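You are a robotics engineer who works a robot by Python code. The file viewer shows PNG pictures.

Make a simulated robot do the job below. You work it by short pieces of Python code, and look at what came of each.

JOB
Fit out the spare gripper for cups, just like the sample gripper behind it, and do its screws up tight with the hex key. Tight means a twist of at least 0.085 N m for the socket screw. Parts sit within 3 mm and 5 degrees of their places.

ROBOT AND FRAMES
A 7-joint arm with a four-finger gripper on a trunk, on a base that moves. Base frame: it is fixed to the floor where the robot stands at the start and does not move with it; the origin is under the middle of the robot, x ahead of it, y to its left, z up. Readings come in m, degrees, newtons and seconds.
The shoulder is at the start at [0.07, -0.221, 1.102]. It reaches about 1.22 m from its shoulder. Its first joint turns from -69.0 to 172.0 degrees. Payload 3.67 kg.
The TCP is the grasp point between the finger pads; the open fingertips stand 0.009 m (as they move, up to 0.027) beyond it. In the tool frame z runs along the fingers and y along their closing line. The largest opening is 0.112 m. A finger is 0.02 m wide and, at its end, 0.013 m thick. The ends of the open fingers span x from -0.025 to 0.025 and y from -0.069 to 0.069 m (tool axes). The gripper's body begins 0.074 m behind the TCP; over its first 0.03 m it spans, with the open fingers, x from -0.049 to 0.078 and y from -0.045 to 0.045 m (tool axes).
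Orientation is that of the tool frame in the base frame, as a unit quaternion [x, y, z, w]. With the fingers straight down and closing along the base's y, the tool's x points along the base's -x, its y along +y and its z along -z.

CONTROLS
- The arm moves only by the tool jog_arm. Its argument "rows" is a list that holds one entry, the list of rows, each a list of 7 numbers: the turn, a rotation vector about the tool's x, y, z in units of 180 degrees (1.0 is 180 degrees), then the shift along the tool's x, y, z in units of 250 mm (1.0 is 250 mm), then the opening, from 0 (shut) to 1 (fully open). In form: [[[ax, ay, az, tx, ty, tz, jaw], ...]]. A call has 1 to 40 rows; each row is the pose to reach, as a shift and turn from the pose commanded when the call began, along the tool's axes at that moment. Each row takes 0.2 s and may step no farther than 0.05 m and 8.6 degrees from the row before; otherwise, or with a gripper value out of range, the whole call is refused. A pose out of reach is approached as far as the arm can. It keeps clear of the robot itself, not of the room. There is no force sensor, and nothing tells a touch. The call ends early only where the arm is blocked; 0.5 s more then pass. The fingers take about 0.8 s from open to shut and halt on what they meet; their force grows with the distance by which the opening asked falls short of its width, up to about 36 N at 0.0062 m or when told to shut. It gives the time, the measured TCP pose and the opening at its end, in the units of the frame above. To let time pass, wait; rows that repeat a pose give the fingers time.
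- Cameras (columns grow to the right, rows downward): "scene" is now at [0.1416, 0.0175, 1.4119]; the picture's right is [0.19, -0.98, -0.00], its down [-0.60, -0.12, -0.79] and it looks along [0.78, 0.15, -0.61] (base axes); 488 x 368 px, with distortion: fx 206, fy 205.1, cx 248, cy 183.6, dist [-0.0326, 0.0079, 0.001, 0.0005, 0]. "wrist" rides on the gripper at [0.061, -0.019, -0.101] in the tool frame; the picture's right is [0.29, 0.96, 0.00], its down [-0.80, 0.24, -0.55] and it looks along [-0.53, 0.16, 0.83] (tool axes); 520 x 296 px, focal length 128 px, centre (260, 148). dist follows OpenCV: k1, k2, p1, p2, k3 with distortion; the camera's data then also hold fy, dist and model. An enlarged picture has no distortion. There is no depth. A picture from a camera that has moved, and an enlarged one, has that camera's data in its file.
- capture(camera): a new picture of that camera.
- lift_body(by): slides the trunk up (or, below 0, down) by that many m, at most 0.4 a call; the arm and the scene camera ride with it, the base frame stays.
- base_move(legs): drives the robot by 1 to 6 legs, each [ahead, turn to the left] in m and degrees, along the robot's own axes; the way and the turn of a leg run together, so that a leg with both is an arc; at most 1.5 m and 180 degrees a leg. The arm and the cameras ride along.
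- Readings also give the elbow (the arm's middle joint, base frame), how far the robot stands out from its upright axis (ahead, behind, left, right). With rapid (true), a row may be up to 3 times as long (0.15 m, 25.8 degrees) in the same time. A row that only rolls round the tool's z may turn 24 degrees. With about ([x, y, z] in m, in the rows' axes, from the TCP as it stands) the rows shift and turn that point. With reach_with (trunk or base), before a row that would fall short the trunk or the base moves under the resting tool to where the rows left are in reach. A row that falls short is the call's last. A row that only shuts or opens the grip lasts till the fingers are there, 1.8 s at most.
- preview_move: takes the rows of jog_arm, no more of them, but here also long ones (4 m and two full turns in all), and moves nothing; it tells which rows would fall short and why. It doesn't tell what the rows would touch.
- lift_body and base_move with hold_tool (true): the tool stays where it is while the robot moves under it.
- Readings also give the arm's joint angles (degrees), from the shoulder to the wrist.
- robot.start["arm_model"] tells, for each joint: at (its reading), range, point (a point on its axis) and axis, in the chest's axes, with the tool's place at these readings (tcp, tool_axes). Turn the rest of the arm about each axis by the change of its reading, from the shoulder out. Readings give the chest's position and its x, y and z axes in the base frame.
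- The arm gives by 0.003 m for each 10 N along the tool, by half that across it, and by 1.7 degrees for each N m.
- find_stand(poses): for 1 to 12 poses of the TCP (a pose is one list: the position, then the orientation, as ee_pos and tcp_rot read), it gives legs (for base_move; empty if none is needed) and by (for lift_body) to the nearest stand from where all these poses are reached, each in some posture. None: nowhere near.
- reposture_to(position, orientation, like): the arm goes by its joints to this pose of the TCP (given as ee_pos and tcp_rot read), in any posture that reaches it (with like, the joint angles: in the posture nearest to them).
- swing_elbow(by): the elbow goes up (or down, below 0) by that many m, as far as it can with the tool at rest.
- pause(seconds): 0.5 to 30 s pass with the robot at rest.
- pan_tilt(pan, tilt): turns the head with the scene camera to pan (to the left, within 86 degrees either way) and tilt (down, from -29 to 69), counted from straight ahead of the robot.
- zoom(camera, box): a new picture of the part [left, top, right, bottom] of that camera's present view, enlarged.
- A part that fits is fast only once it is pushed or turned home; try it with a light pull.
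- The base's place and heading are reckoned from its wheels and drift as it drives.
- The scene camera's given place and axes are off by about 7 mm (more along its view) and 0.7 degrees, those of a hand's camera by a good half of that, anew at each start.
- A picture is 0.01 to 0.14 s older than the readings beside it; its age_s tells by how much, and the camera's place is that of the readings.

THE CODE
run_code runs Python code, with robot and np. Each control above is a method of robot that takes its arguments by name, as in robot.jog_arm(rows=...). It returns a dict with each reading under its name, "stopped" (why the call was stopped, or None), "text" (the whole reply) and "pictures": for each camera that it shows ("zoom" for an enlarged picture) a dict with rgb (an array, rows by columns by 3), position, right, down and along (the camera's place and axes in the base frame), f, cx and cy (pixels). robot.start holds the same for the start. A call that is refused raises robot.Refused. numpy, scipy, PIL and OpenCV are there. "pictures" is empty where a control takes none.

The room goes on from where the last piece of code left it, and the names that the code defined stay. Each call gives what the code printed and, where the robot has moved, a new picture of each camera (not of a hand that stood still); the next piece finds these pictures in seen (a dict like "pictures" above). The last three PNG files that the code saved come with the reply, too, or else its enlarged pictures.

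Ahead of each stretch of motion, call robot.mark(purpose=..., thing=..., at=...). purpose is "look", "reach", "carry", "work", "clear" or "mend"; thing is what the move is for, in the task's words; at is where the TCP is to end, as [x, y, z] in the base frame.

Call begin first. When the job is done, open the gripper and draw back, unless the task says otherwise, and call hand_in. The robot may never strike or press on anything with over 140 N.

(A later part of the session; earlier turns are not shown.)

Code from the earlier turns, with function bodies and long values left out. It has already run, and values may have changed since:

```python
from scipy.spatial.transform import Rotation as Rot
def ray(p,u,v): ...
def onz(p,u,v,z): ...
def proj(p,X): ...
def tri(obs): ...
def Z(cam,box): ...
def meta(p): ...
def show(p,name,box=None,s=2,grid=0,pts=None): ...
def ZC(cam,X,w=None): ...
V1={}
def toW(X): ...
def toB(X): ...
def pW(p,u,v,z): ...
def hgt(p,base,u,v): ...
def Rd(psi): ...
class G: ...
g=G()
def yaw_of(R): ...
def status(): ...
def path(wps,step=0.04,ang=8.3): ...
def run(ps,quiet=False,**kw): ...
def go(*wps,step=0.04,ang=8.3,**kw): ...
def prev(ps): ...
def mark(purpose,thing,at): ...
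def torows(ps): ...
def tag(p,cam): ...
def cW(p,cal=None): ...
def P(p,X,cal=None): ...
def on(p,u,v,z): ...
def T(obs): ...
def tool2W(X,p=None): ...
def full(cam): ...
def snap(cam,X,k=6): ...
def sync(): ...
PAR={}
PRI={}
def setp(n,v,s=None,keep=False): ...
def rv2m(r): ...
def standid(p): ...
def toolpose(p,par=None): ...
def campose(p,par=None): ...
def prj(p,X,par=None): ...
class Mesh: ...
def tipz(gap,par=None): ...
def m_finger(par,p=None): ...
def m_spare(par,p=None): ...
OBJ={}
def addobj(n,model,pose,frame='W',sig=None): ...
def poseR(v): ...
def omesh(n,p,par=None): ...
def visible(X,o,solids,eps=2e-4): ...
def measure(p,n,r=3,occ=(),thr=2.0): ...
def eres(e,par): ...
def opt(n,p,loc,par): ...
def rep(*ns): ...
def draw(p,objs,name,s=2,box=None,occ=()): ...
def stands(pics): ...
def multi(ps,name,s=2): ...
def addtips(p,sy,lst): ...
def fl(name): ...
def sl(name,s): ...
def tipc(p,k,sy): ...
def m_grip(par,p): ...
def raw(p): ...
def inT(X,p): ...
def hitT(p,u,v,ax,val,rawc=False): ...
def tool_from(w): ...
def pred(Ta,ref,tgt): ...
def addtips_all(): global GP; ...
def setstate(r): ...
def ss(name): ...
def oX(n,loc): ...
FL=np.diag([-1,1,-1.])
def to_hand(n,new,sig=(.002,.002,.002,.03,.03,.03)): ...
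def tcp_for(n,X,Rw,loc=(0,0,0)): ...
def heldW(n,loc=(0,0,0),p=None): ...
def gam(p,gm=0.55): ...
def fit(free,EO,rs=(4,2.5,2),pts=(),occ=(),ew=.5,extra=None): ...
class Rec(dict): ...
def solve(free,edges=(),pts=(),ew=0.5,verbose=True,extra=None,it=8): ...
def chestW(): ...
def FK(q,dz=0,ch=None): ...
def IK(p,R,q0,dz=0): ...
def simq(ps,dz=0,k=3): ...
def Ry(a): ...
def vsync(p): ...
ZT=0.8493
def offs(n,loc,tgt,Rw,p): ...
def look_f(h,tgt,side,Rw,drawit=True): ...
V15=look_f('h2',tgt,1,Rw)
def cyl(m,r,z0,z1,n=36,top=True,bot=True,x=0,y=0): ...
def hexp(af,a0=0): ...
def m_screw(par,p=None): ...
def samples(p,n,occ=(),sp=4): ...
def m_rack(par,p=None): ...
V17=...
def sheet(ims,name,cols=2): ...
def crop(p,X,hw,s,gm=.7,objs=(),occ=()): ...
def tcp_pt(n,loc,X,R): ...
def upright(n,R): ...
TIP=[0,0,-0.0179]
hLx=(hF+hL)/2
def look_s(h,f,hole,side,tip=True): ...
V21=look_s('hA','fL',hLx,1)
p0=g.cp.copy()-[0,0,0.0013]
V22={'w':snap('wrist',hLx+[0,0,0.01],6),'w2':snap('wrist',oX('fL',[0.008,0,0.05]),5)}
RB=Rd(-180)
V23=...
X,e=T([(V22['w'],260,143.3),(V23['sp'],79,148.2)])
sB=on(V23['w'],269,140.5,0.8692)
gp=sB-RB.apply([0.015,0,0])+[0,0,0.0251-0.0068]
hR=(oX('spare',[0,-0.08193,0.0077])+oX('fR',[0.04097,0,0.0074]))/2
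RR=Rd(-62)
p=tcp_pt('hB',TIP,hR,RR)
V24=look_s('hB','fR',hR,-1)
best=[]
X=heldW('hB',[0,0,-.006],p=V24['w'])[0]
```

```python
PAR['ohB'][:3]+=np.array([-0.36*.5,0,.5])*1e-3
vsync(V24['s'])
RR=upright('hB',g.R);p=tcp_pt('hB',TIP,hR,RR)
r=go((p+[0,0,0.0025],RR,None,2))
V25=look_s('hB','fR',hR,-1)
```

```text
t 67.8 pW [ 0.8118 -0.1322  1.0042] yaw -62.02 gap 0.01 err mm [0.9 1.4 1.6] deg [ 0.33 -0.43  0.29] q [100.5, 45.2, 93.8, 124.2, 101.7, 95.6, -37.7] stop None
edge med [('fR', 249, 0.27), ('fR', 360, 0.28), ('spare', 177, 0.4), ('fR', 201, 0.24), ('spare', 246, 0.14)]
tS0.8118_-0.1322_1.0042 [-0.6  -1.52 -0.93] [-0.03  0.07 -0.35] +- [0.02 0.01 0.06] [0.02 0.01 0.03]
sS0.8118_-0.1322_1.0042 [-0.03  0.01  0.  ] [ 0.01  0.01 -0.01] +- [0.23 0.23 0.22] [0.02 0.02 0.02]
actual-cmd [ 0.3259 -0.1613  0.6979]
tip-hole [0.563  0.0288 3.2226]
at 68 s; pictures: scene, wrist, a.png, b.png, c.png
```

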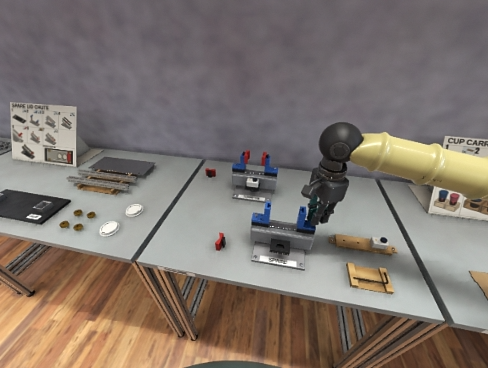

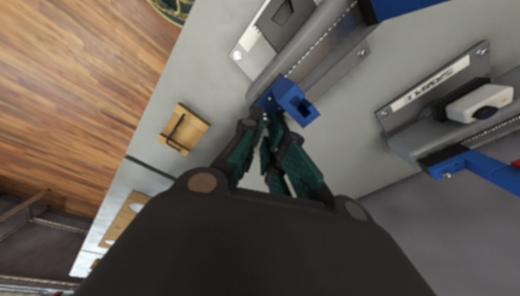

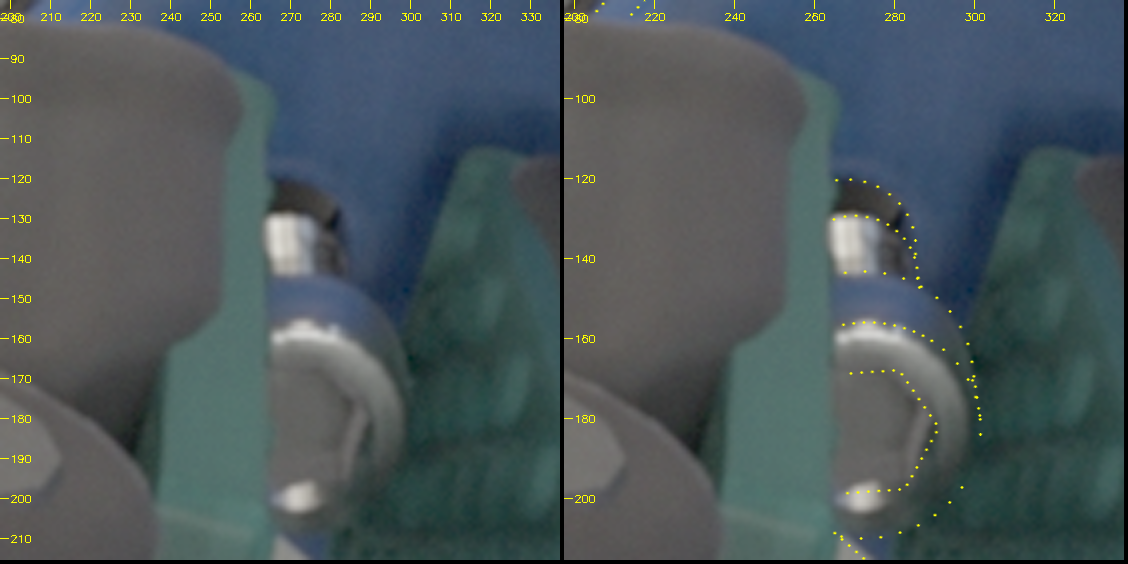

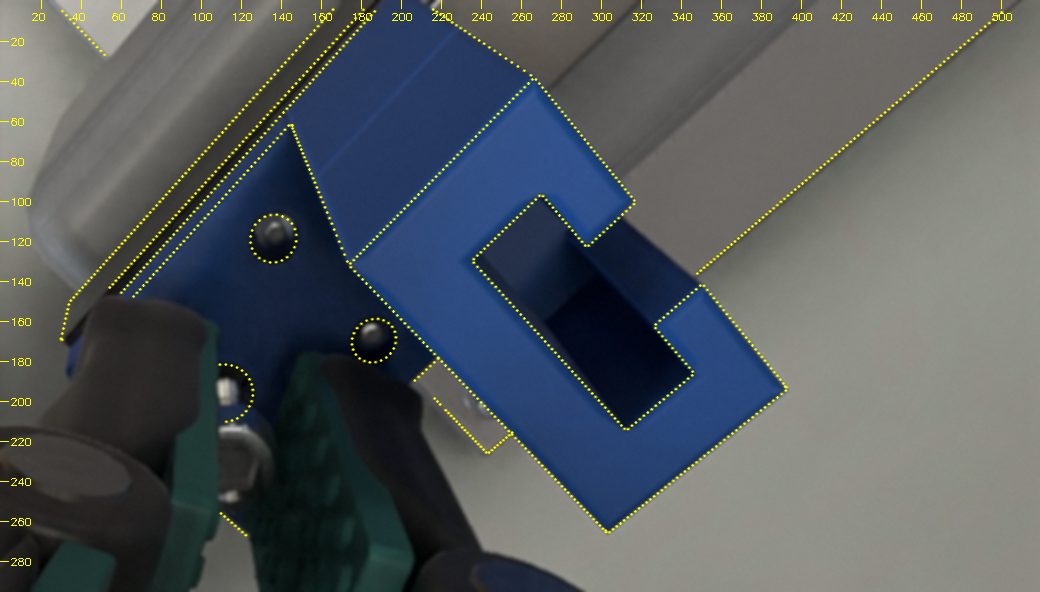

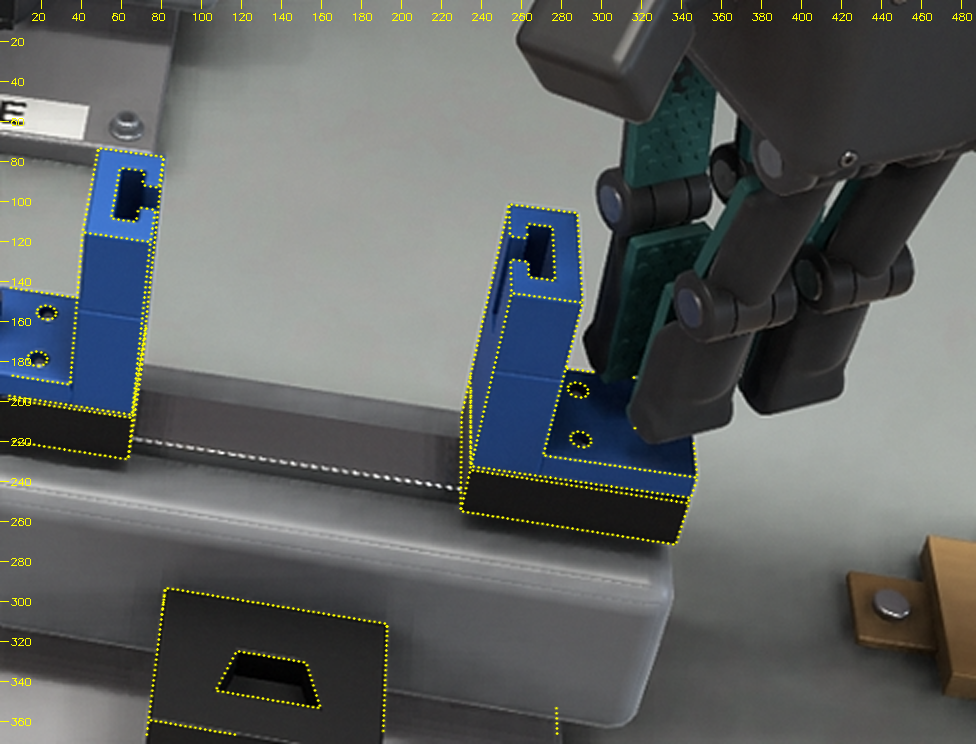

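```python
vsync(V25['s'])
RR=upright('hB',g.R);p=tcp_pt('hB',TIP,hR+[0.0001,0,0],RR)
r=go((p+[0,0,0.0012],RR),(p+[0,0,-0.0085],None,None,4))
V26=look_s('hB','fR',hR,-1)
```

```text
t 69.0 pW [ 0.8118 -0.132   0.9936] yaw -62.07 gap 0.01 err mm [0.8 1.5 2. ] deg [-0.19 -0.02  0.3 ] q [100.0, 45.0, 93.0, 124.3, 101.1, 95.3, -37.7] stop None
edge med [('fR', 208, 0.34), ('fR', 353, 0.41), ('spare', 86, 0.29), ('fR', 183, 0.28), ('spare', 249, 0.2)]
tS0.8118_-0.1320_0.9936 [-0.55 -1.47 -0.98] [-0.24  0.09 -0.41] +- [0.03 0.01 0.05] [0.03 0.01 0.03]
sS0.8118_-0.1320_0.9936 [ 0.15  0.07 -0.18] [0.01 0.   0.  ] +- [0.24 0.23 0.22] [0.02 0.02 0.02]
actual-cmd [0.2909 0.0695 1.047 ]
tip-hole [ 0.3695 -0.1869 -7.5345]
at 69 s; pictures: scene, wrist, a.png, b.png, c.png
```

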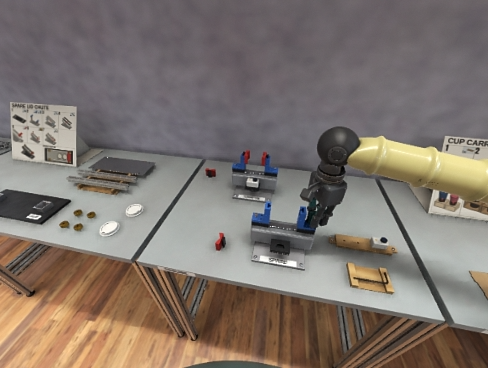

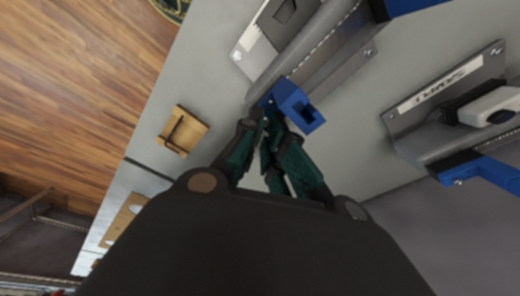

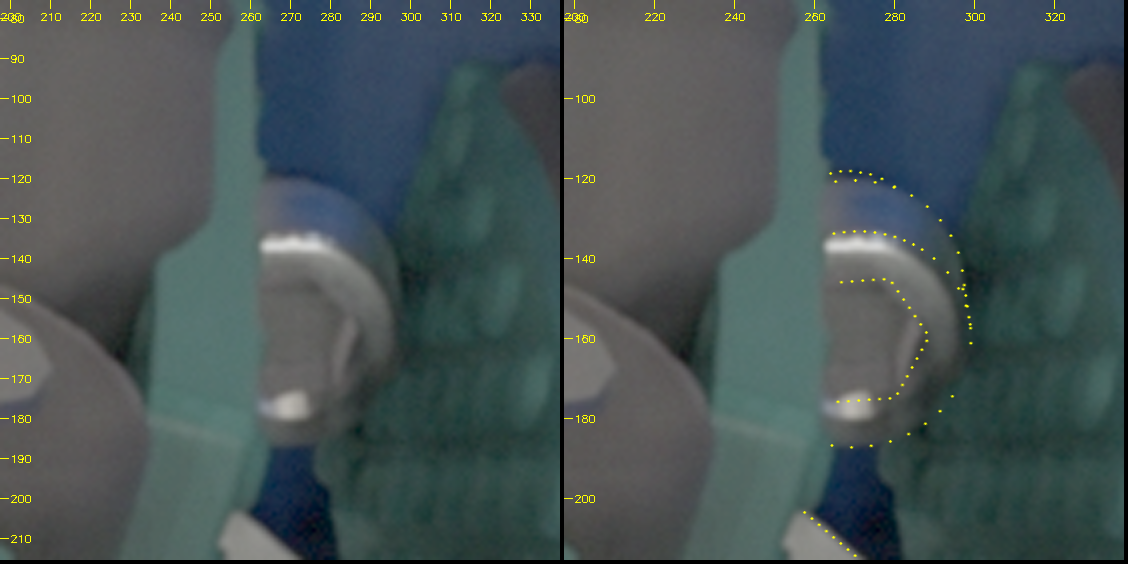

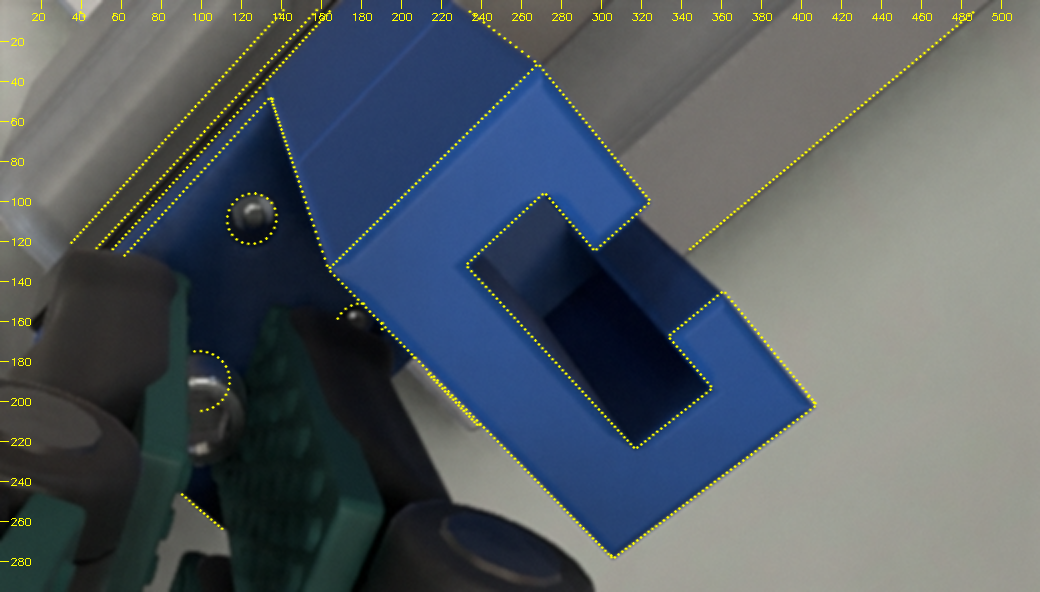

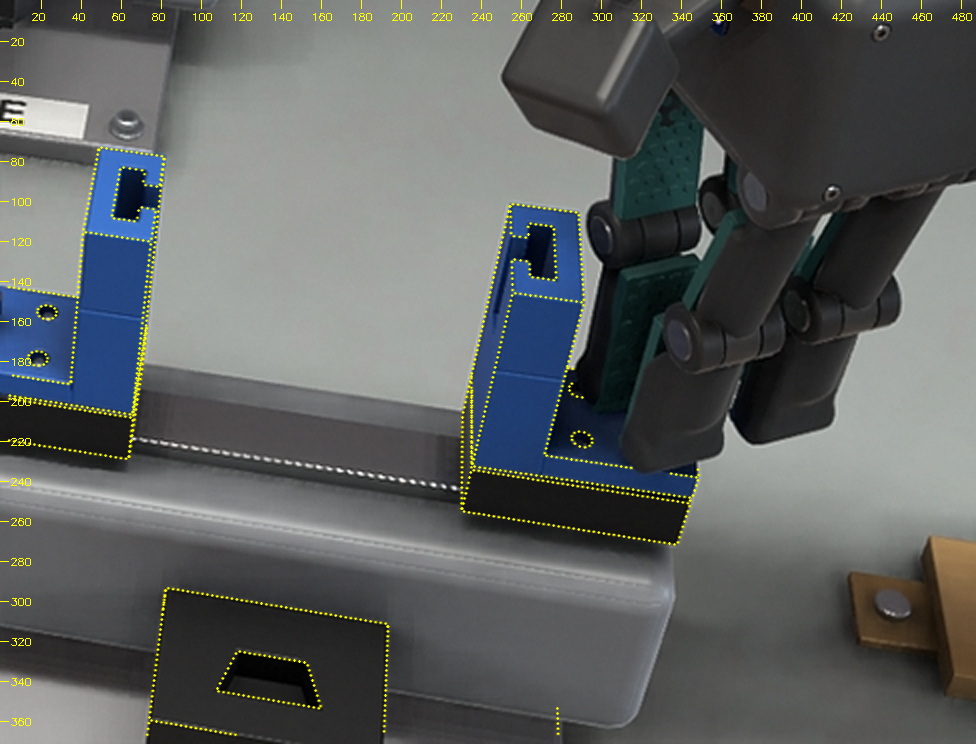

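```python
def orbit(c,ang,dz=0,n=None,step=8.3,gap=None):
    n=n or int(np.ceil(abs(ang)/step));out=[]
    for i in range(1,n+1):
        Q=Rot.from_euler('z',ang*i/n,degrees=True);out.append((c+Q.apply(g.cp-c)+[0,0,dz*i/n],Q*g.cR,g.cj if gap is None else gap/0.112))
    return out
c=heldW('hB',[0,0,-.012],V26['w'])[0]-(toolpose(V26['s'])[0]-g.cp)*[1,1,0]
ps=orbit(c,-54,-0.0004)
mark('work','socket screw (second), start the thread',ps[-1][0])
r=run(ps)
V27=look_s('hB','fR',hR,-1)
```

```text
t 70.8 pW [ 0.8004 -0.1338  0.9924] yaw -116.11 gap 0.01 err mm [ 1.3 -0.1  1.3] deg [-0.01 -0.04  0.26] q [103.2, 45.4, 90.1, 125.3, 103.5, 93.3, 16.8] stop None
edge med [('fR', 198, 0.32), ('fR', 353, 0.22), ('spare', 194, 0.28), ('fR', 192, 0.28), ('spare', 243, 0.16)]
tS0.8004_-0.1338_0.9924 [-1.51  0.24  0.07] [-0.1   0.27 -0.11] +- [0.02 0.01 0.04] [0.01 0.01 0.02]
sS0.8004_-0.1338_0.9924 [-0.05  0.02  0.06] [ 0.01  0.   -0.01] +- [0.23 0.23 0.22] [0.02 0.02 0.02]
actual-cmd [-0.1694  0.1004  1.3172]
tip-hole [-0.0771 -0.0465 -7.6283]
at 71 s; pictures: scene, wrist, a.png, b.png, c.png
```

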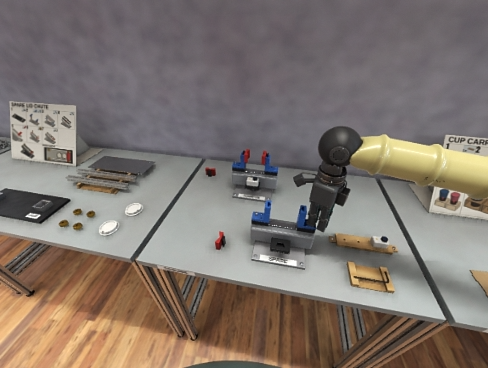

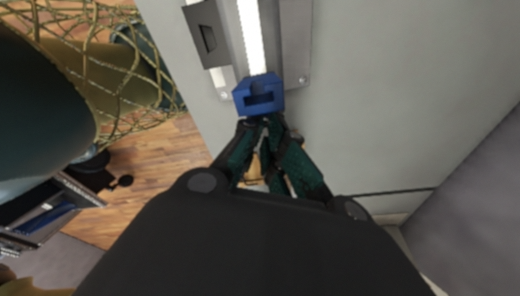

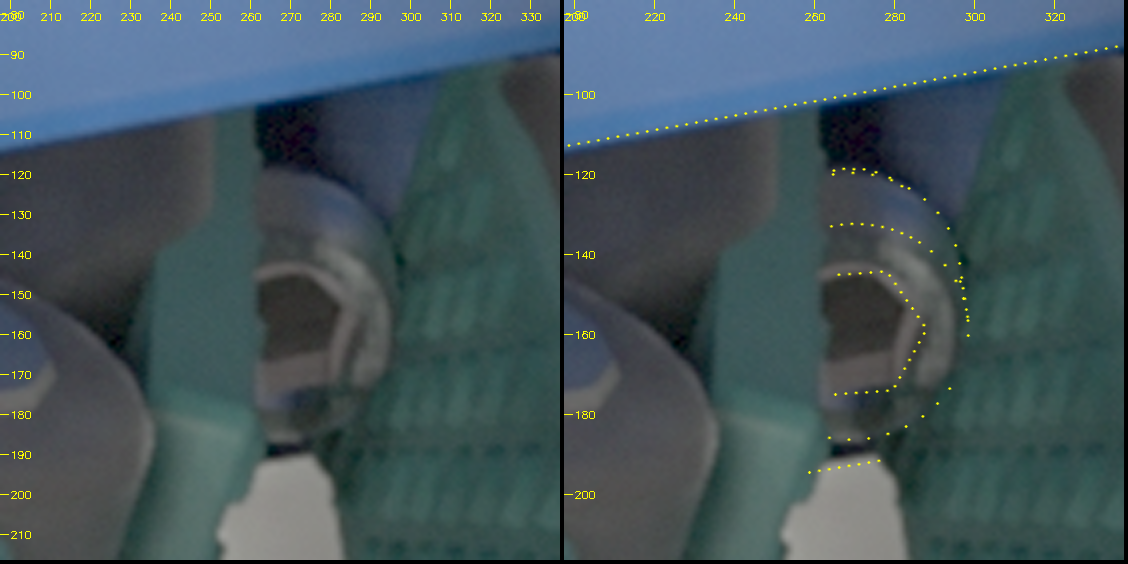

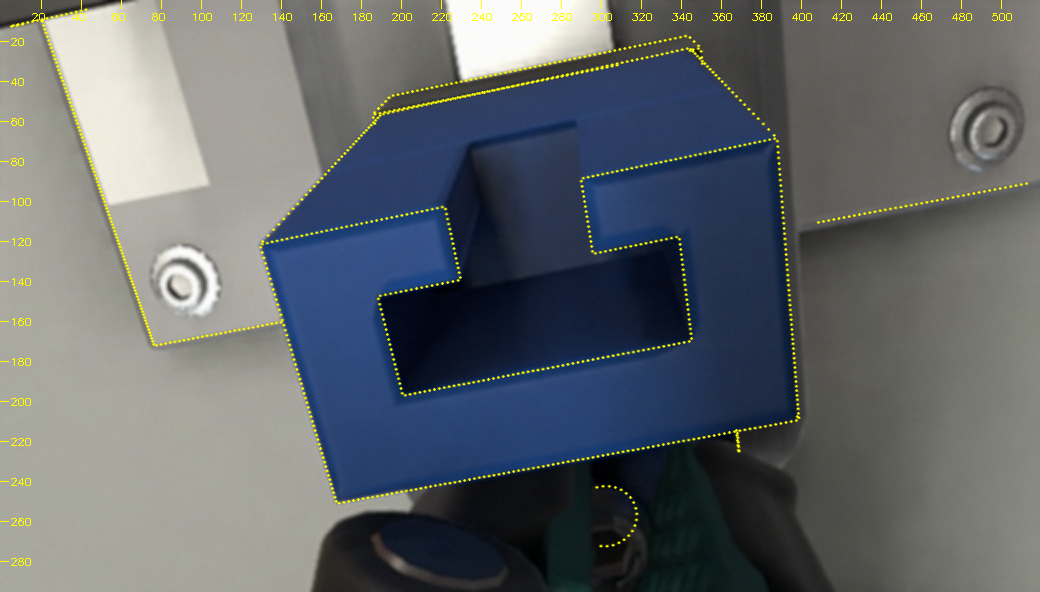

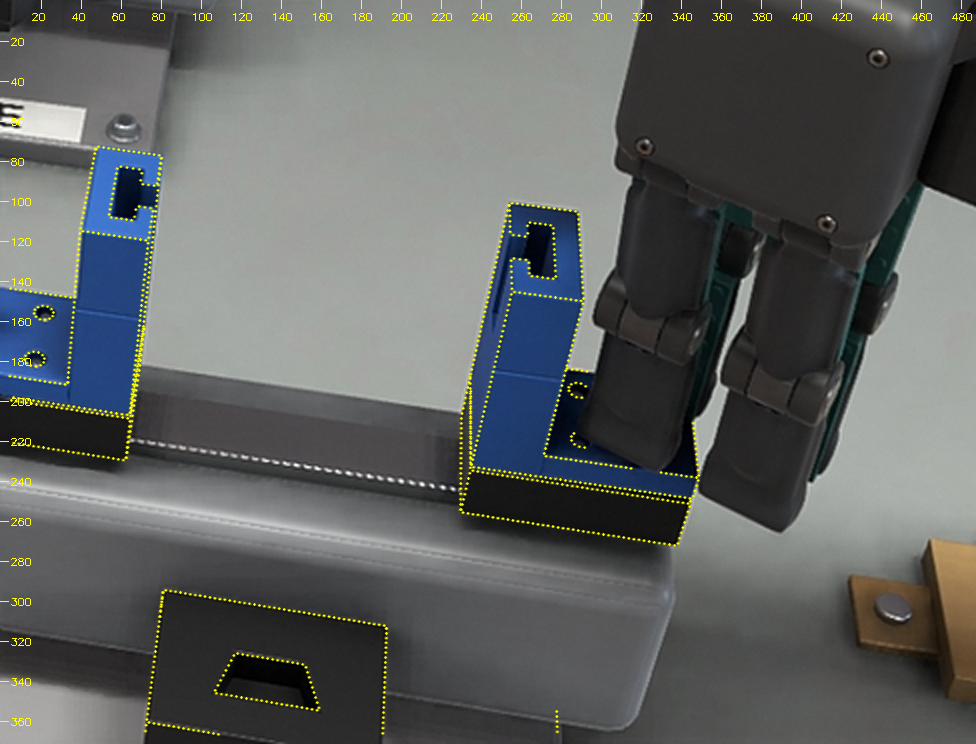

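```python
def pose6(t,R):
    a=R.T[:,2];ax=np.cross([0,0,1.],a);n=np.linalg.norm(ax);rv=-(ax/n*np.arctan2(n,a[2]) if n>1e-9 else np.zeros(3))
    Z_=R@rv2m(rv).T;return np.array([*t,rv[0],rv[1],np.arctan2(Z_[1,0],Z_[0,0])])
def to_hand(n,new,sig=(.002,.002,.002,.03,.03,.03)):
    v=PAR['o'+n];M=g.R.as_matrix()@FL;addobj(new,OBJ[n][0],pose6(M.T@(v[:3]-g.p),M.T@poseR(v)),'T',list(sig))
def to_world(n,new,p=None,sig=(.002,.002,.002,.03,.03,.03)):
    X,M=heldW(n,p=p);addobj(new,OBJ[n][0],pose6(X,M),'W',list(sig))
setp('dK',[90,33,5,6.5],[4,4,.3,2])
def m_key(par,p=None):
    L,S,af,rb=par['dK']*1e-3;m=Mesh();hx=hexp(af);m.SIL=[]
    secs=[[(x,y,0) for x,y in hx]]
    for a in np.radians([0,30,60,90]): secs.append([(rb-(rb-x)*np.cos(a),y,L-rb+(rb-x)*np.sin(a)) for x,y in hx])
    secs.append([(S,y,L-x) for x,y in hx])
    for s in secs: m.V+=s
    for k in range(len(secs)-1): m.S.append(list(range(6*k,6*k+12)));m.SIL.append((6*k,6))
    for b in (0,6*(len(secs)-1)): m.E+=[(b+i,b+(i+1)%6) for i in range(6)]
    return m
setp('dKR',[34.5,36,54,2.5,11],3.)
def m_krack(par,p=None):
    a,b0,b1,h0,h1=par['dKR']*1e-3;m=Mesh();m.box(-a,a,-b1,b1,0,h0,skip=[('t',0),('t',2)])
    m.box(-a,a,b0,b1,h0,h1,skip=[('b',2)]);m.box(-a,a,-b1,-b0,h0,h1,skip=[('b',0)]);return m
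ky=V1['key']
for uv in [(104,93),(141,99),(172,232),(133,226),(295,126),(335,132),(386,273),(343,266)]: print('blk',on(ky,*uv,ZT+.011))
for uv in [(141,186),(346,221),(326,156)]: print(on(ky,*uv,ZT+.0135))
cs=np.mean([on(ky,*uv,ZT+.011) for uv in [(104,93),(133,226),(335,132),(386,273)]],0)
addobj('krack',m_krack,[cs[0],cs[1],ZT,0,0,0.006],sig=[.005,.005,.0003,1e-4,1e-4,.05])
k0=on(ky,141,186,ZT+.0135);addobj('key',m_key,[*k0,np.pi/2,0,0.01],sig=[.003,.003,.002,.003,.003,.05])
fit(['okrack','dKR'],[(ky,'krack'),(V15['key'],'krack')],rs=(4,2,2),occ=('key',));rep('okrack','dKR')
setp('okey',[*on(ky,141,186,ZT+PAR['dKR'][4]*1e-3+.0025),np.pi/2,0,0.01],[.003,.003,.0002,.003,.003,.05])
fit(['okey','dK'],[(ky,'key'),(V15['key'],'key')],rs=(5,3,2));rep('okey','dK')
draw(ky,['key','krack'],'a.png',3,[80,70,410,300]);draw(V17['key'],['key','krack'],'b.png')
```

```text
blk [ 0.772  -0.2465  0.8603]
blk [ 0.7723 -0.2645  0.8603]
blk [ 0.7033 -0.2646  0.8603]
blk [ 0.7026 -0.2472  0.8603]
blk [ 0.7724 -0.3378  0.8603]
blk [ 0.773  -0.3566  0.8603]
blk [ 0.7033 -0.3566  0.8603]
blk [ 0.7027 -0.3383  0.8603]
[ 0.7222 -0.2539  0.8628]
[ 0.7239 -0.3452  0.8628]
[ 0.7567 -0.3465  0.8628]
edge med [('krack', 439, 0.28), ('krack', 434, 0.33)]
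edge med [('krack', 442, 0.29), ('krack', 438, 0.32)]
okrack [ 737.4  -301.72  849.28] [0.   0.   0.36] +- [0.2  0.16 0.3 ] [0.01 0.01 0.03]
dKR [34.91 36.54 55.21  0.26 10.31]
edge med [('key', 131, 0.26), ('key', 125, 0.28)]
okey [ 722.45 -254.31  862.11] [90.01  0.    0.36] +- [0.14 0.19 0.2 ] [0.17 0.17 0.17]
dK [89.65 32.3   4.94  3.51]
at 71 s; pictures: a.png, b.png
```

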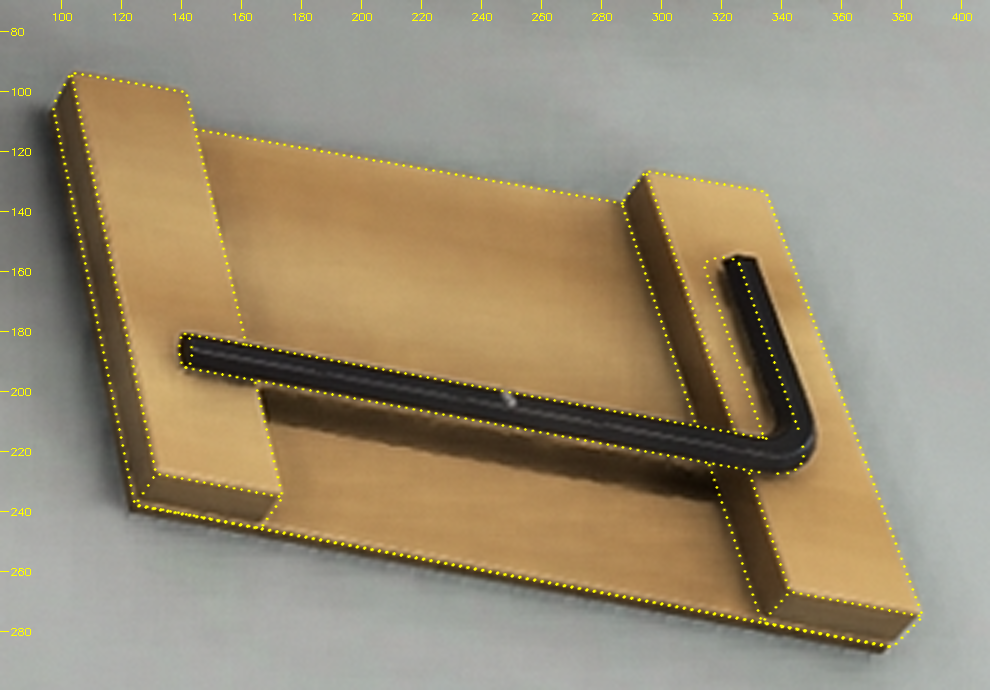

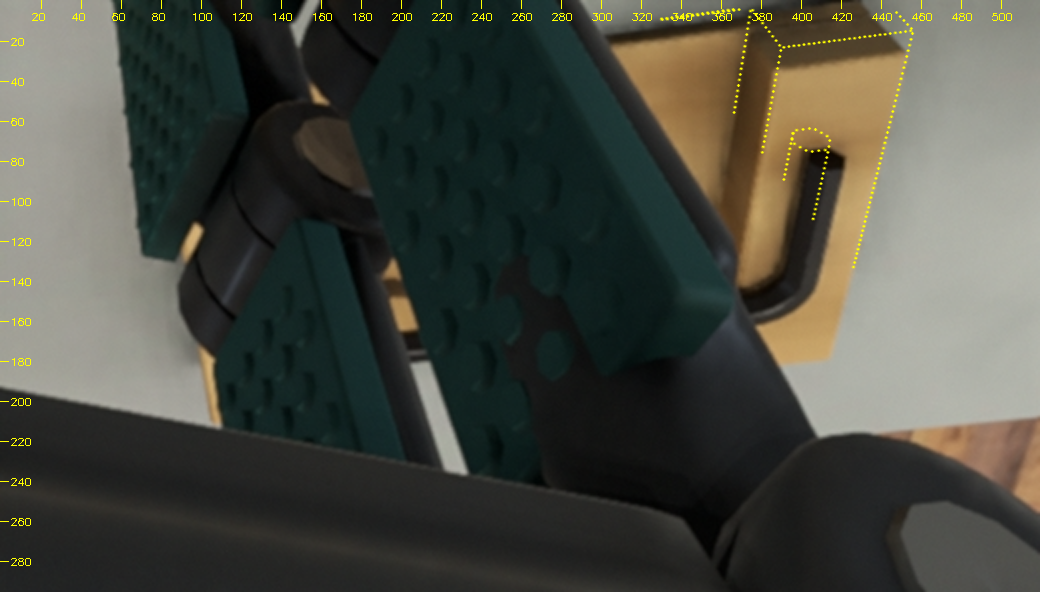

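```python
print(T([(V17['key'],453,26),(ky,335,132)]),T([(V17['key'],387,34),(ky,295,126)]),T([(V17['key'],413,78),(ky,326,158)]))
c2=np.mean([on(ky,*uv,ZT+.0125) for uv in [(104,93),(133,226),(335,132),(386,273)]],0)
setp('dKR',[35,36.5,55,2,12.3],[1,1,1,.5,1]);setp('okrack',[c2[0],c2[1],ZT,0,0,0.006],[.005,.005,.0002,1e-4,1e-4,.05])
V27['key']=snap('wrist',[0.73,-0.30,0.865],6)
fit(['okrack','dKR'],[(ky,'krack'),(V15['key'],'krack'),(V17['key'],'krack')],rs=(3,2,1.5),occ=('key',));rep('okrack','dKR')
setp('dK',[91.5,32.5,5,6],[4,4,.3,2])
setp('okey',[*on(ky,141,186,ZT+PAR['dKR'][4]*1e-3+.0025),np.pi/2,0,0.01],[.003,.003,.0002,.003,.003,.05])
fit(['okey','dK'],[(ky,'key'),(V15['key'],'key'),(V17['key'],'key')],rs=(3,2,2));rep('okey','dK')
draw(ky,['key','krack'],'a.png',3,[80,70,410,300]);draw(V17['key'],['key','krack'],'b.png')
```

```text
(array([ 0.7711, -0.3548,  0.8627]), [0.0003, 0.0003]) (array([ 0.7708, -0.3364,  0.8624]), [0.0002, 0.0002]) (array([ 0.7541, -0.345 ,  0.8649]), [0.0, 0.0])
edge med [('krack', 443, 0.27), ('krack', 436, 0.31), ('krack', 62, 0.25)]
okrack [ 736.9  -301.36  849.88] [0.   0.   0.36] +- [0.04 0.05 0.09] [0.01 0.01 0.03]
dKR [34.83 36.48 55.14  0.49 10.42]
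edge med [('key', 140, 0.41), ('key', 136, 0.46), ('key', 11, 0.84)]
edge med [('key', 140, 0.26), ('key', 135, 0.26), ('key', 17, 0.39)]
okey [ 722.34 -254.24  862.29] [89.94 -0.03  0.34] +- [0.12 0.18 0.17] [0.13 0.17 0.16]
dK [92.42 32.95  5.01  7.22]
at 71 s; pictures: a.png, b.png
```

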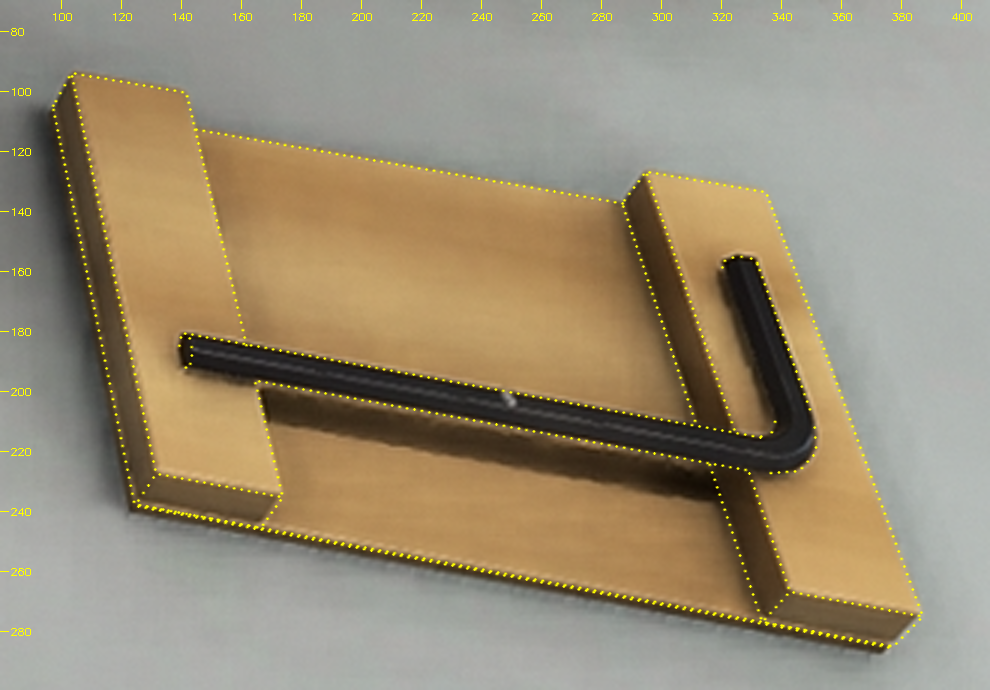

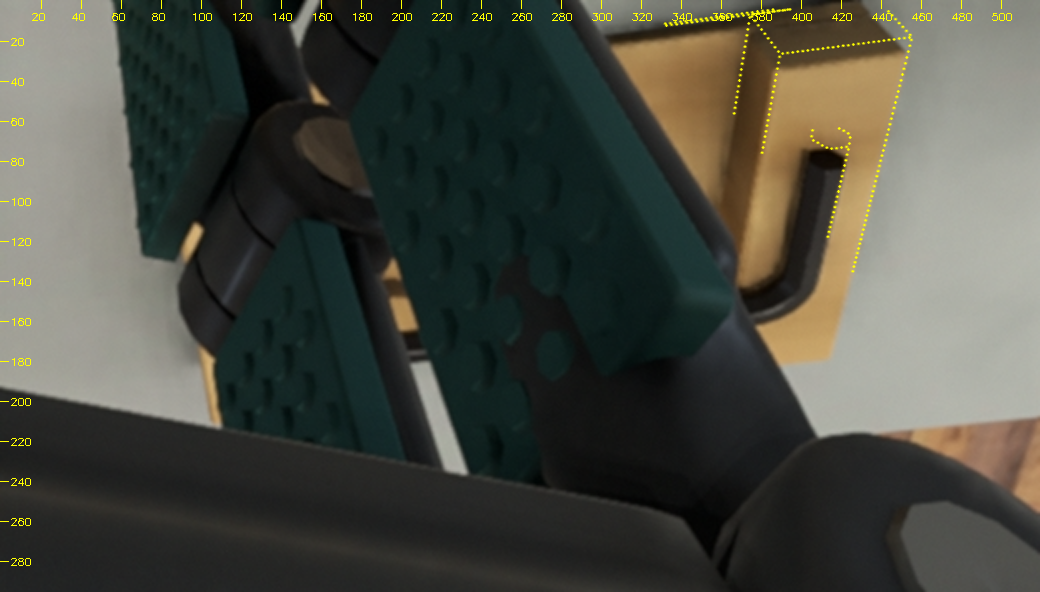

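```python
setp('dKR',[34.8,36.4,55,3,13.2],[.5,.5,.5,.01,.01]);setp('okrack',[0.7355,-0.3005,ZT,0,0,0.006],[.005,.005,1e-5,1e-4,1e-4,.05])
fit(['okrack'],[(ky,'krack'),(V15['key'],'krack'),(V17['key'],'krack')],rs=(3,2,1.5),occ=('key',));rep('okrack')
setp('okey',[*on(ky,141,186,ZT+.0157),np.pi/2,0,0.006],[.003,.003,.0002,.003,.003,.05]);setp('dK',[92,33,5,7],[1,1,.1,1])
fit(['okey','dK'],[(ky,'key'),(V15['key'],'key'),(V17['key'],'key')],rs=(3,2,2));rep('okey','dK')
AL=52
def key_pick(n='key',s=0.066,depth=0.009):
    yw=np.degrees(PAR['o'+n][5]);R=Rd(-90+yw)*Ry(AL)
    corner=oX(n,[0,-depth,s]);return corner-R.apply([-0.025,0,tipz(0.005)]),R
kp,kR=key_pick();print(kp,kR.apply([0,0,1]),kR.apply([1,0,0]))
hA_=np.array([0.8553,-0.2494,ZT+.0097])
sR=Rd(-135)*Ry(AL-90);print(sR.apply([0,0,1]),sR.apply([1,0,0]))
p0=g.cp
ps=path([(p0+[0,-0.03,0.03],None),([0.76,-0.26,0.99],Rd(-100)*Ry(25)),(kp+[0,0,0.03],kR),(kp,kR),(kp+[0,0,0.06],kR),(hA_+[0.01,0.01,0.10],sR),(hA_+[0.01,0.01,0.06],sR),(hA_+[0.01,0.01,0.15],Rd(-45))])
simq(ps,k=2);prev(ps)
```

```text
edge med [('krack', 436, 0.32), ('krack', 440, 0.34), ('krack', 104, 0.67)]
okrack [ 735.68 -300.26  849.29] [0.  0.  0.4] +- [0.02 0.02 0.01] [0.01 0.01 0.03]
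edge med [('key', 140, 0.27), ('key', 140, 0.26), ('key', 22, 0.37)]
edge med [('key', 140, 0.27), ('key', 140, 0.26), ('key', 22, 0.37)]
okey [ 720.61 -253.03  865.06] [89.93 -0.01  0.32] +- [0.12 0.17 0.17] [0.12 0.17 0.16]
dK [92.03 32.81  4.92  7.3 ]
[ 0.721 -0.323  0.891] [-0.0044  0.788  -0.6157] [-0.0034  0.6157  0.788 ]
[-0.4353 -0.4353 -0.788 ] [ 0.5572  0.5572 -0.6157]
0 [104.  47.  90. 125. 105.  94.  15.] 0.0 [ 0.68 -0.61  1.19]
2 [104.  55.  92. 129. 105.  90.   7.] 0.0 [ 0.62 -0.66  1.18]
4 [ 99.  68.  96. 133. 106.  80. -10.] 0.0 [ 0.53 -0.72  1.13]
6 [ 92.  80.  97. 134. 112.  68. -30.] 0.0 [ 0.43 -0.76  1.11]
8 [ 87.  89.  93. 133. 125.  59. -53.] 0.0 [ 0.36 -0.77  1.1 ]
10 [ 83.  91.  87. 130. 132.  55. -69.] 0.0 [ 0.33 -0.78  1.09]
12 [ 88.  92.  91. 131. 134.  59. -64.] 0.0 [ 0.33 -0.78  1.1 ]
14 [ 90.  85.  94. 131. 120.  66. -40.] 0.0 [ 0.39 -0.77  1.1 ]
16 [ 97.  76.  90. 130. 112.  77. -22.] 0.0 [ 0.47 -0.75  1.12]
18 [106.  66.  81. 126. 109.  86.  -8.] 0.0 [ 0.54 -0.72  1.16]
20 [110.  56.  75. 120. 109.  94.   3.] 0.0 [ 0.61 -0.67  1.2 ]
22 [117.  45.  64. 113. 114.  99.  10.] 0.0 [ 0.66 -0.6   1.26]
24 [122.  32.  51. 105. 122. 102.  13.] 0.0 [ 0.7  -0.5   1.32]
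26 [119.  33.  53. 107. 117. 100.   8.] 0.0 [ 0.71 -0.51  1.3 ]
28 [121.  36.  55. 110. 112.  98.  -6.] 0.0 [ 0.69 -0.53  1.3 ]
30 [122.  39.  57. 114. 109.  95. -19.] 0.0 [ 0.68 -0.56  1.3 ]
32 [123.  43.  60. 116. 107.  92. -34.] 0.0 [ 0.66 -0.58  1.3 ]
34 [123.  47.  63. 118. 106.  88. -49.] 0.0 [ 0.63 -0.61  1.29]
36 [123.  51.  65. 118. 107.  85. -65.] 0.0 [ 0.62 -0.63  1.28]
37 [122.  52.  67. 118. 108.  84. -73.] 0.0 [ 0.61 -0.64  1.27]
every row is in reach
at 71 s; pictures: scene, wrist
```

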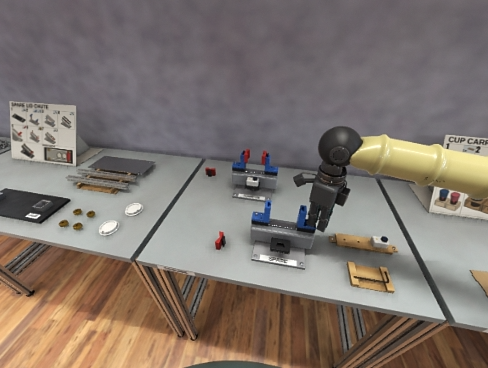

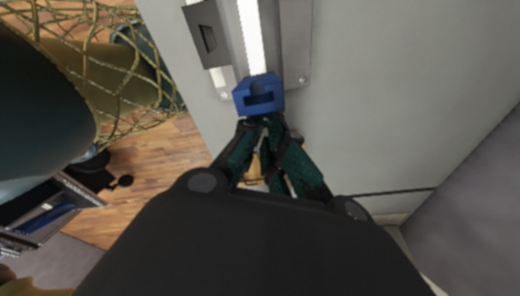

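```python
vsync(V27['s']);g.cp=g.cp-[0,0,0.0013];p0=g.cp.copy()
mark('clear','socket screw (second)',p0+[0,-0.012,0.014])
r=go((p0+[0,0,0.001],None,0.015),(p0+[0,-0.002,0.009],None,0.016),(p0+[0,-0.012,0.016],None,0.02),quiet=True)
V28={'w':snap('wrist',hR+[0,0,0.01],6),'w2':snap('wrist',oX('fR',[0.008,0,0.05]),5),'s':snap('scene',hR+[0,0.04,0.01],6)}
mark('reach','hex key',kp)
r=go((p0+[-0.01,-0.05,0.025],None),([0.75,-0.28,0.98],Rd(-100)*Ry(28)),(kp+[0,0,0.04],kR,0.022),(kp+[0,0,0.022],kR,0.022,2))
V29={'w':snap('wrist',[0.725,-0.29,0.865],3),'w2':snap('wrist',oX('spare',[0,-0.07,-0.03]),3),'s':snap('scene',[0.73,-0.31,0.875],6),'sp':snap('scene',oX('spare',[0,0,0.01]),6)}
draw(V29['w'],['key','krack'],'a.png');draw(V29['s'],['key','krack'],'b.png');draw(V29['sp'],['fL','fR','spare'],'c.png')
```

```text
t 75.7 pW [ 0.7218 -0.3221  0.9148] yaw -89.67 gap 0.0219 err mm [0.8 1.  1.8] deg [-0.14  0.02  0.04] q [86.5, 91.3, 87.1, 130.7, 132.5, 56.4, -67.1] stop None
at 76 s; pictures: scene, wrist, a.png, b.png, c.png
```

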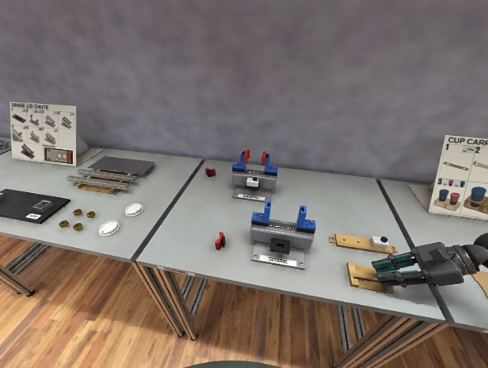

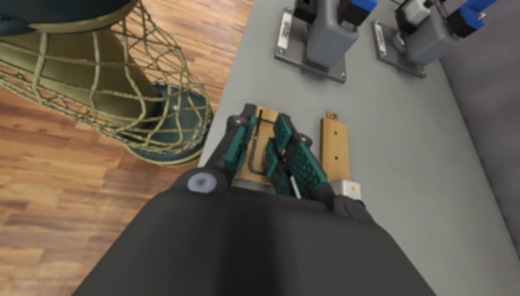

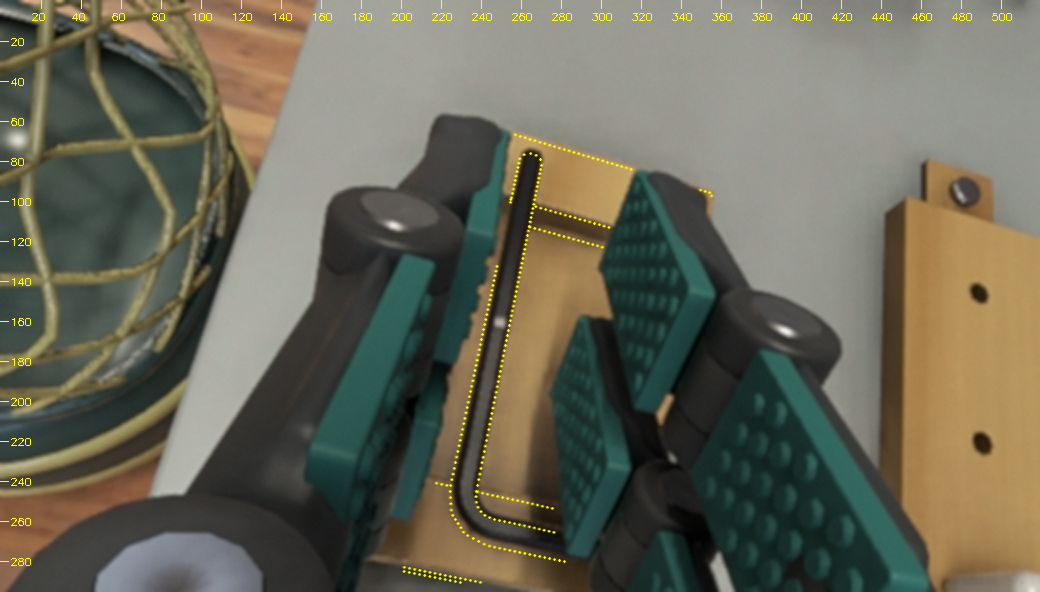

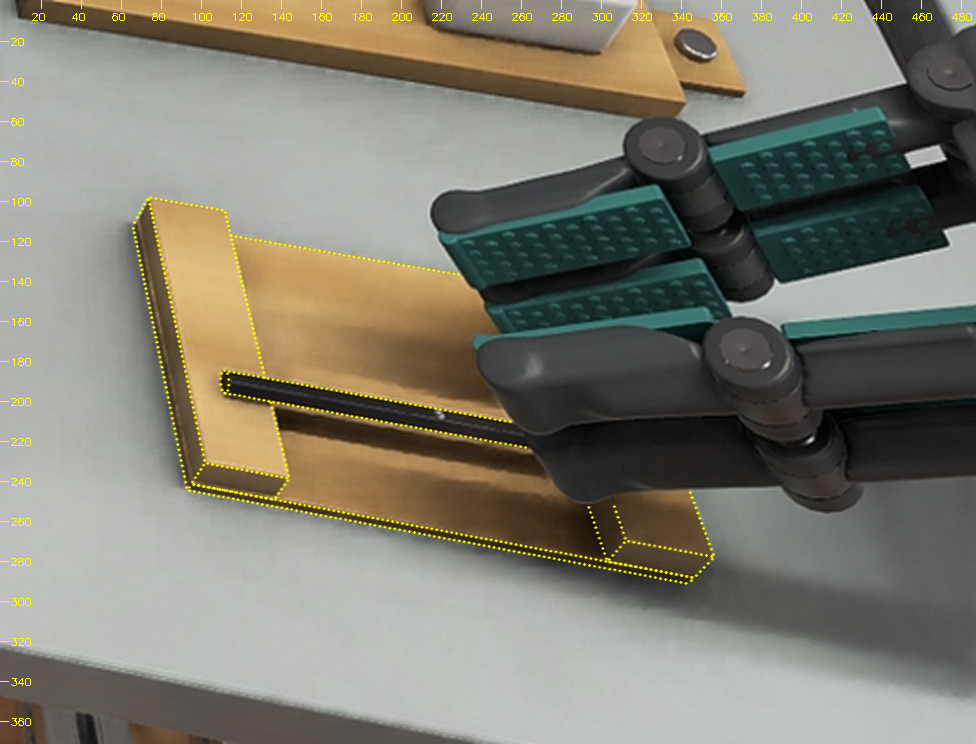

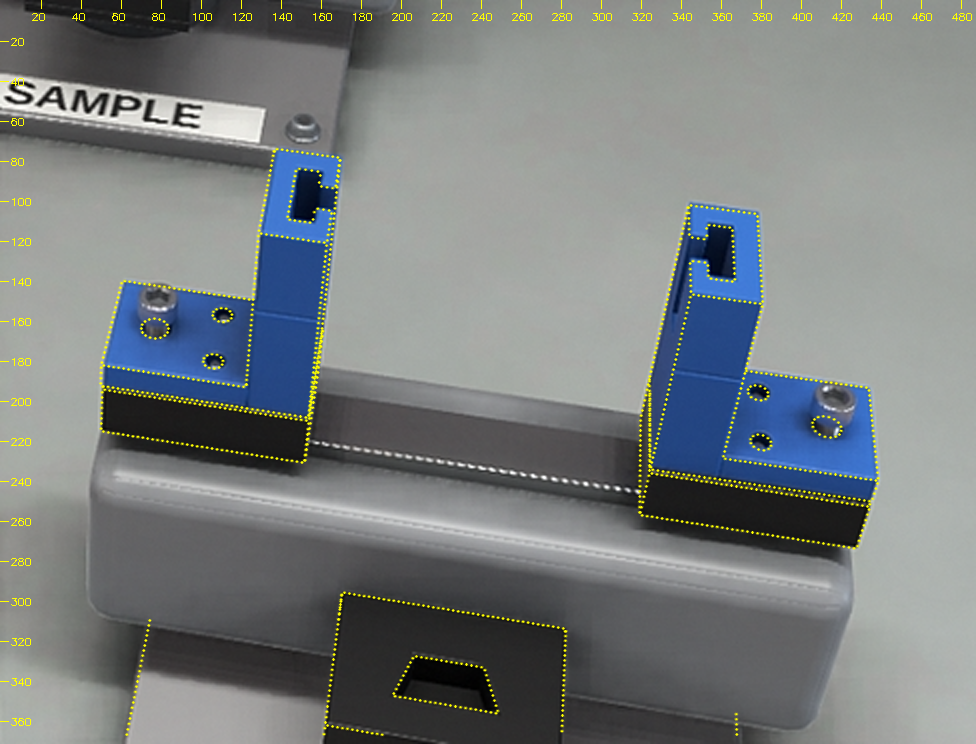

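```python
setp('dH',[0,60,15,3.2],[1,1,1,.5])
def m_rack(par,p=None):
    a,b,h=par['dR']*1e-3;m=Mesh();m.box(-a,a,-b,b,0,h);x,y0,y1,r_=par['dH']*1e-3;m.circ(x,y0,h,r_);m.circ(x,y1,h,r_);return m
OBJ['rack']=(m_rack,'W')
V29['wr']=snap('wrist',[0.855,-0.27,0.86],5);V29['sr']=snap('scene',[0.85,-0.29,0.87],6)
P29=[(V29['s'],'grip',tipc(V29['s'],2,1),219,117.5,1.),(V29['s'],'grip',tipc(V29['s'],1,1),236,143,1.),(V29['s'],'grip',tipc(V29['s'],-1,1),243,152,1.)]
print([prj(t[0],opt('grip',t[0],t[2],PAR)[None]) for t in P29])
PRI['okey']=(PAR['okey'].copy(),np.array([.0005,.0005,.0003,.003,.003,.01]))
fit(stands([V29['s']])+['okey','dH'],[(V29['w'],'key'),(V29['w'],'krack'),(V29['w2'],'spare'),(V29['w2'],'fR'),(V29['wr'],'rack'),(V29['sr'],'rack'),(V29['s'],'krack'),(V29['s'],'key'),(ky,'key')],rs=(6,3,2),pts=P29,occ=('key','spare','fR'));rep(*stands([V29['s']]),'okey','dH')
print('actual-cmd',(toolpose(V29['s'])[0]-g.cp)*1e3)
draw(V29['w'],['key','krack'],'a.png');draw(V29['wr'],['rack'],'b.png');draw(V29['w2'],['spare','fR'],'c.png')
```

```text
[array([[221.0959, 119.1657]]), array([[236.4132, 142.343 ]]), array([[244.214 , 154.1468]])]
edge med [('key', 109, 0.55), ('krack', 71, 0.5), ('spare', 322, 0.68), ('fR', 32, 0.31), ('rack', 248, 0.13), ('rack', 315, 0.1), ('krack', 335, 0.22), ('key', 78, 0.12), ('key', 140, 0.12)]
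pt [[4.0, 3.0], [2.0, 0.7], [2.7, 3.5]]
tS0.7218_-0.3221_0.9148 [-0.14 -0.79 -0.67] [0.3  0.04 0.01] +- [0.08 0.06 0.12] [0.03 0.03 0.02]
sS0.7218_-0.3221_0.9148 [-0.17  0.08  0.06] [-0.01 -0.    0.03] +- [0.18 0.22 0.24] [0.02 0.02 0.02]
okey [ 720.45 -252.71  865.37] [89.79 -0.05  0.37] +- [0.09 0.07 0.15] [0.1  0.16 0.13]
dH [ 0.15 60.02 15.1   3.13]
actual-cmd [0.6919 0.1719 1.1717]
at 76 s; pictures: a.png, b.png, c.png
```

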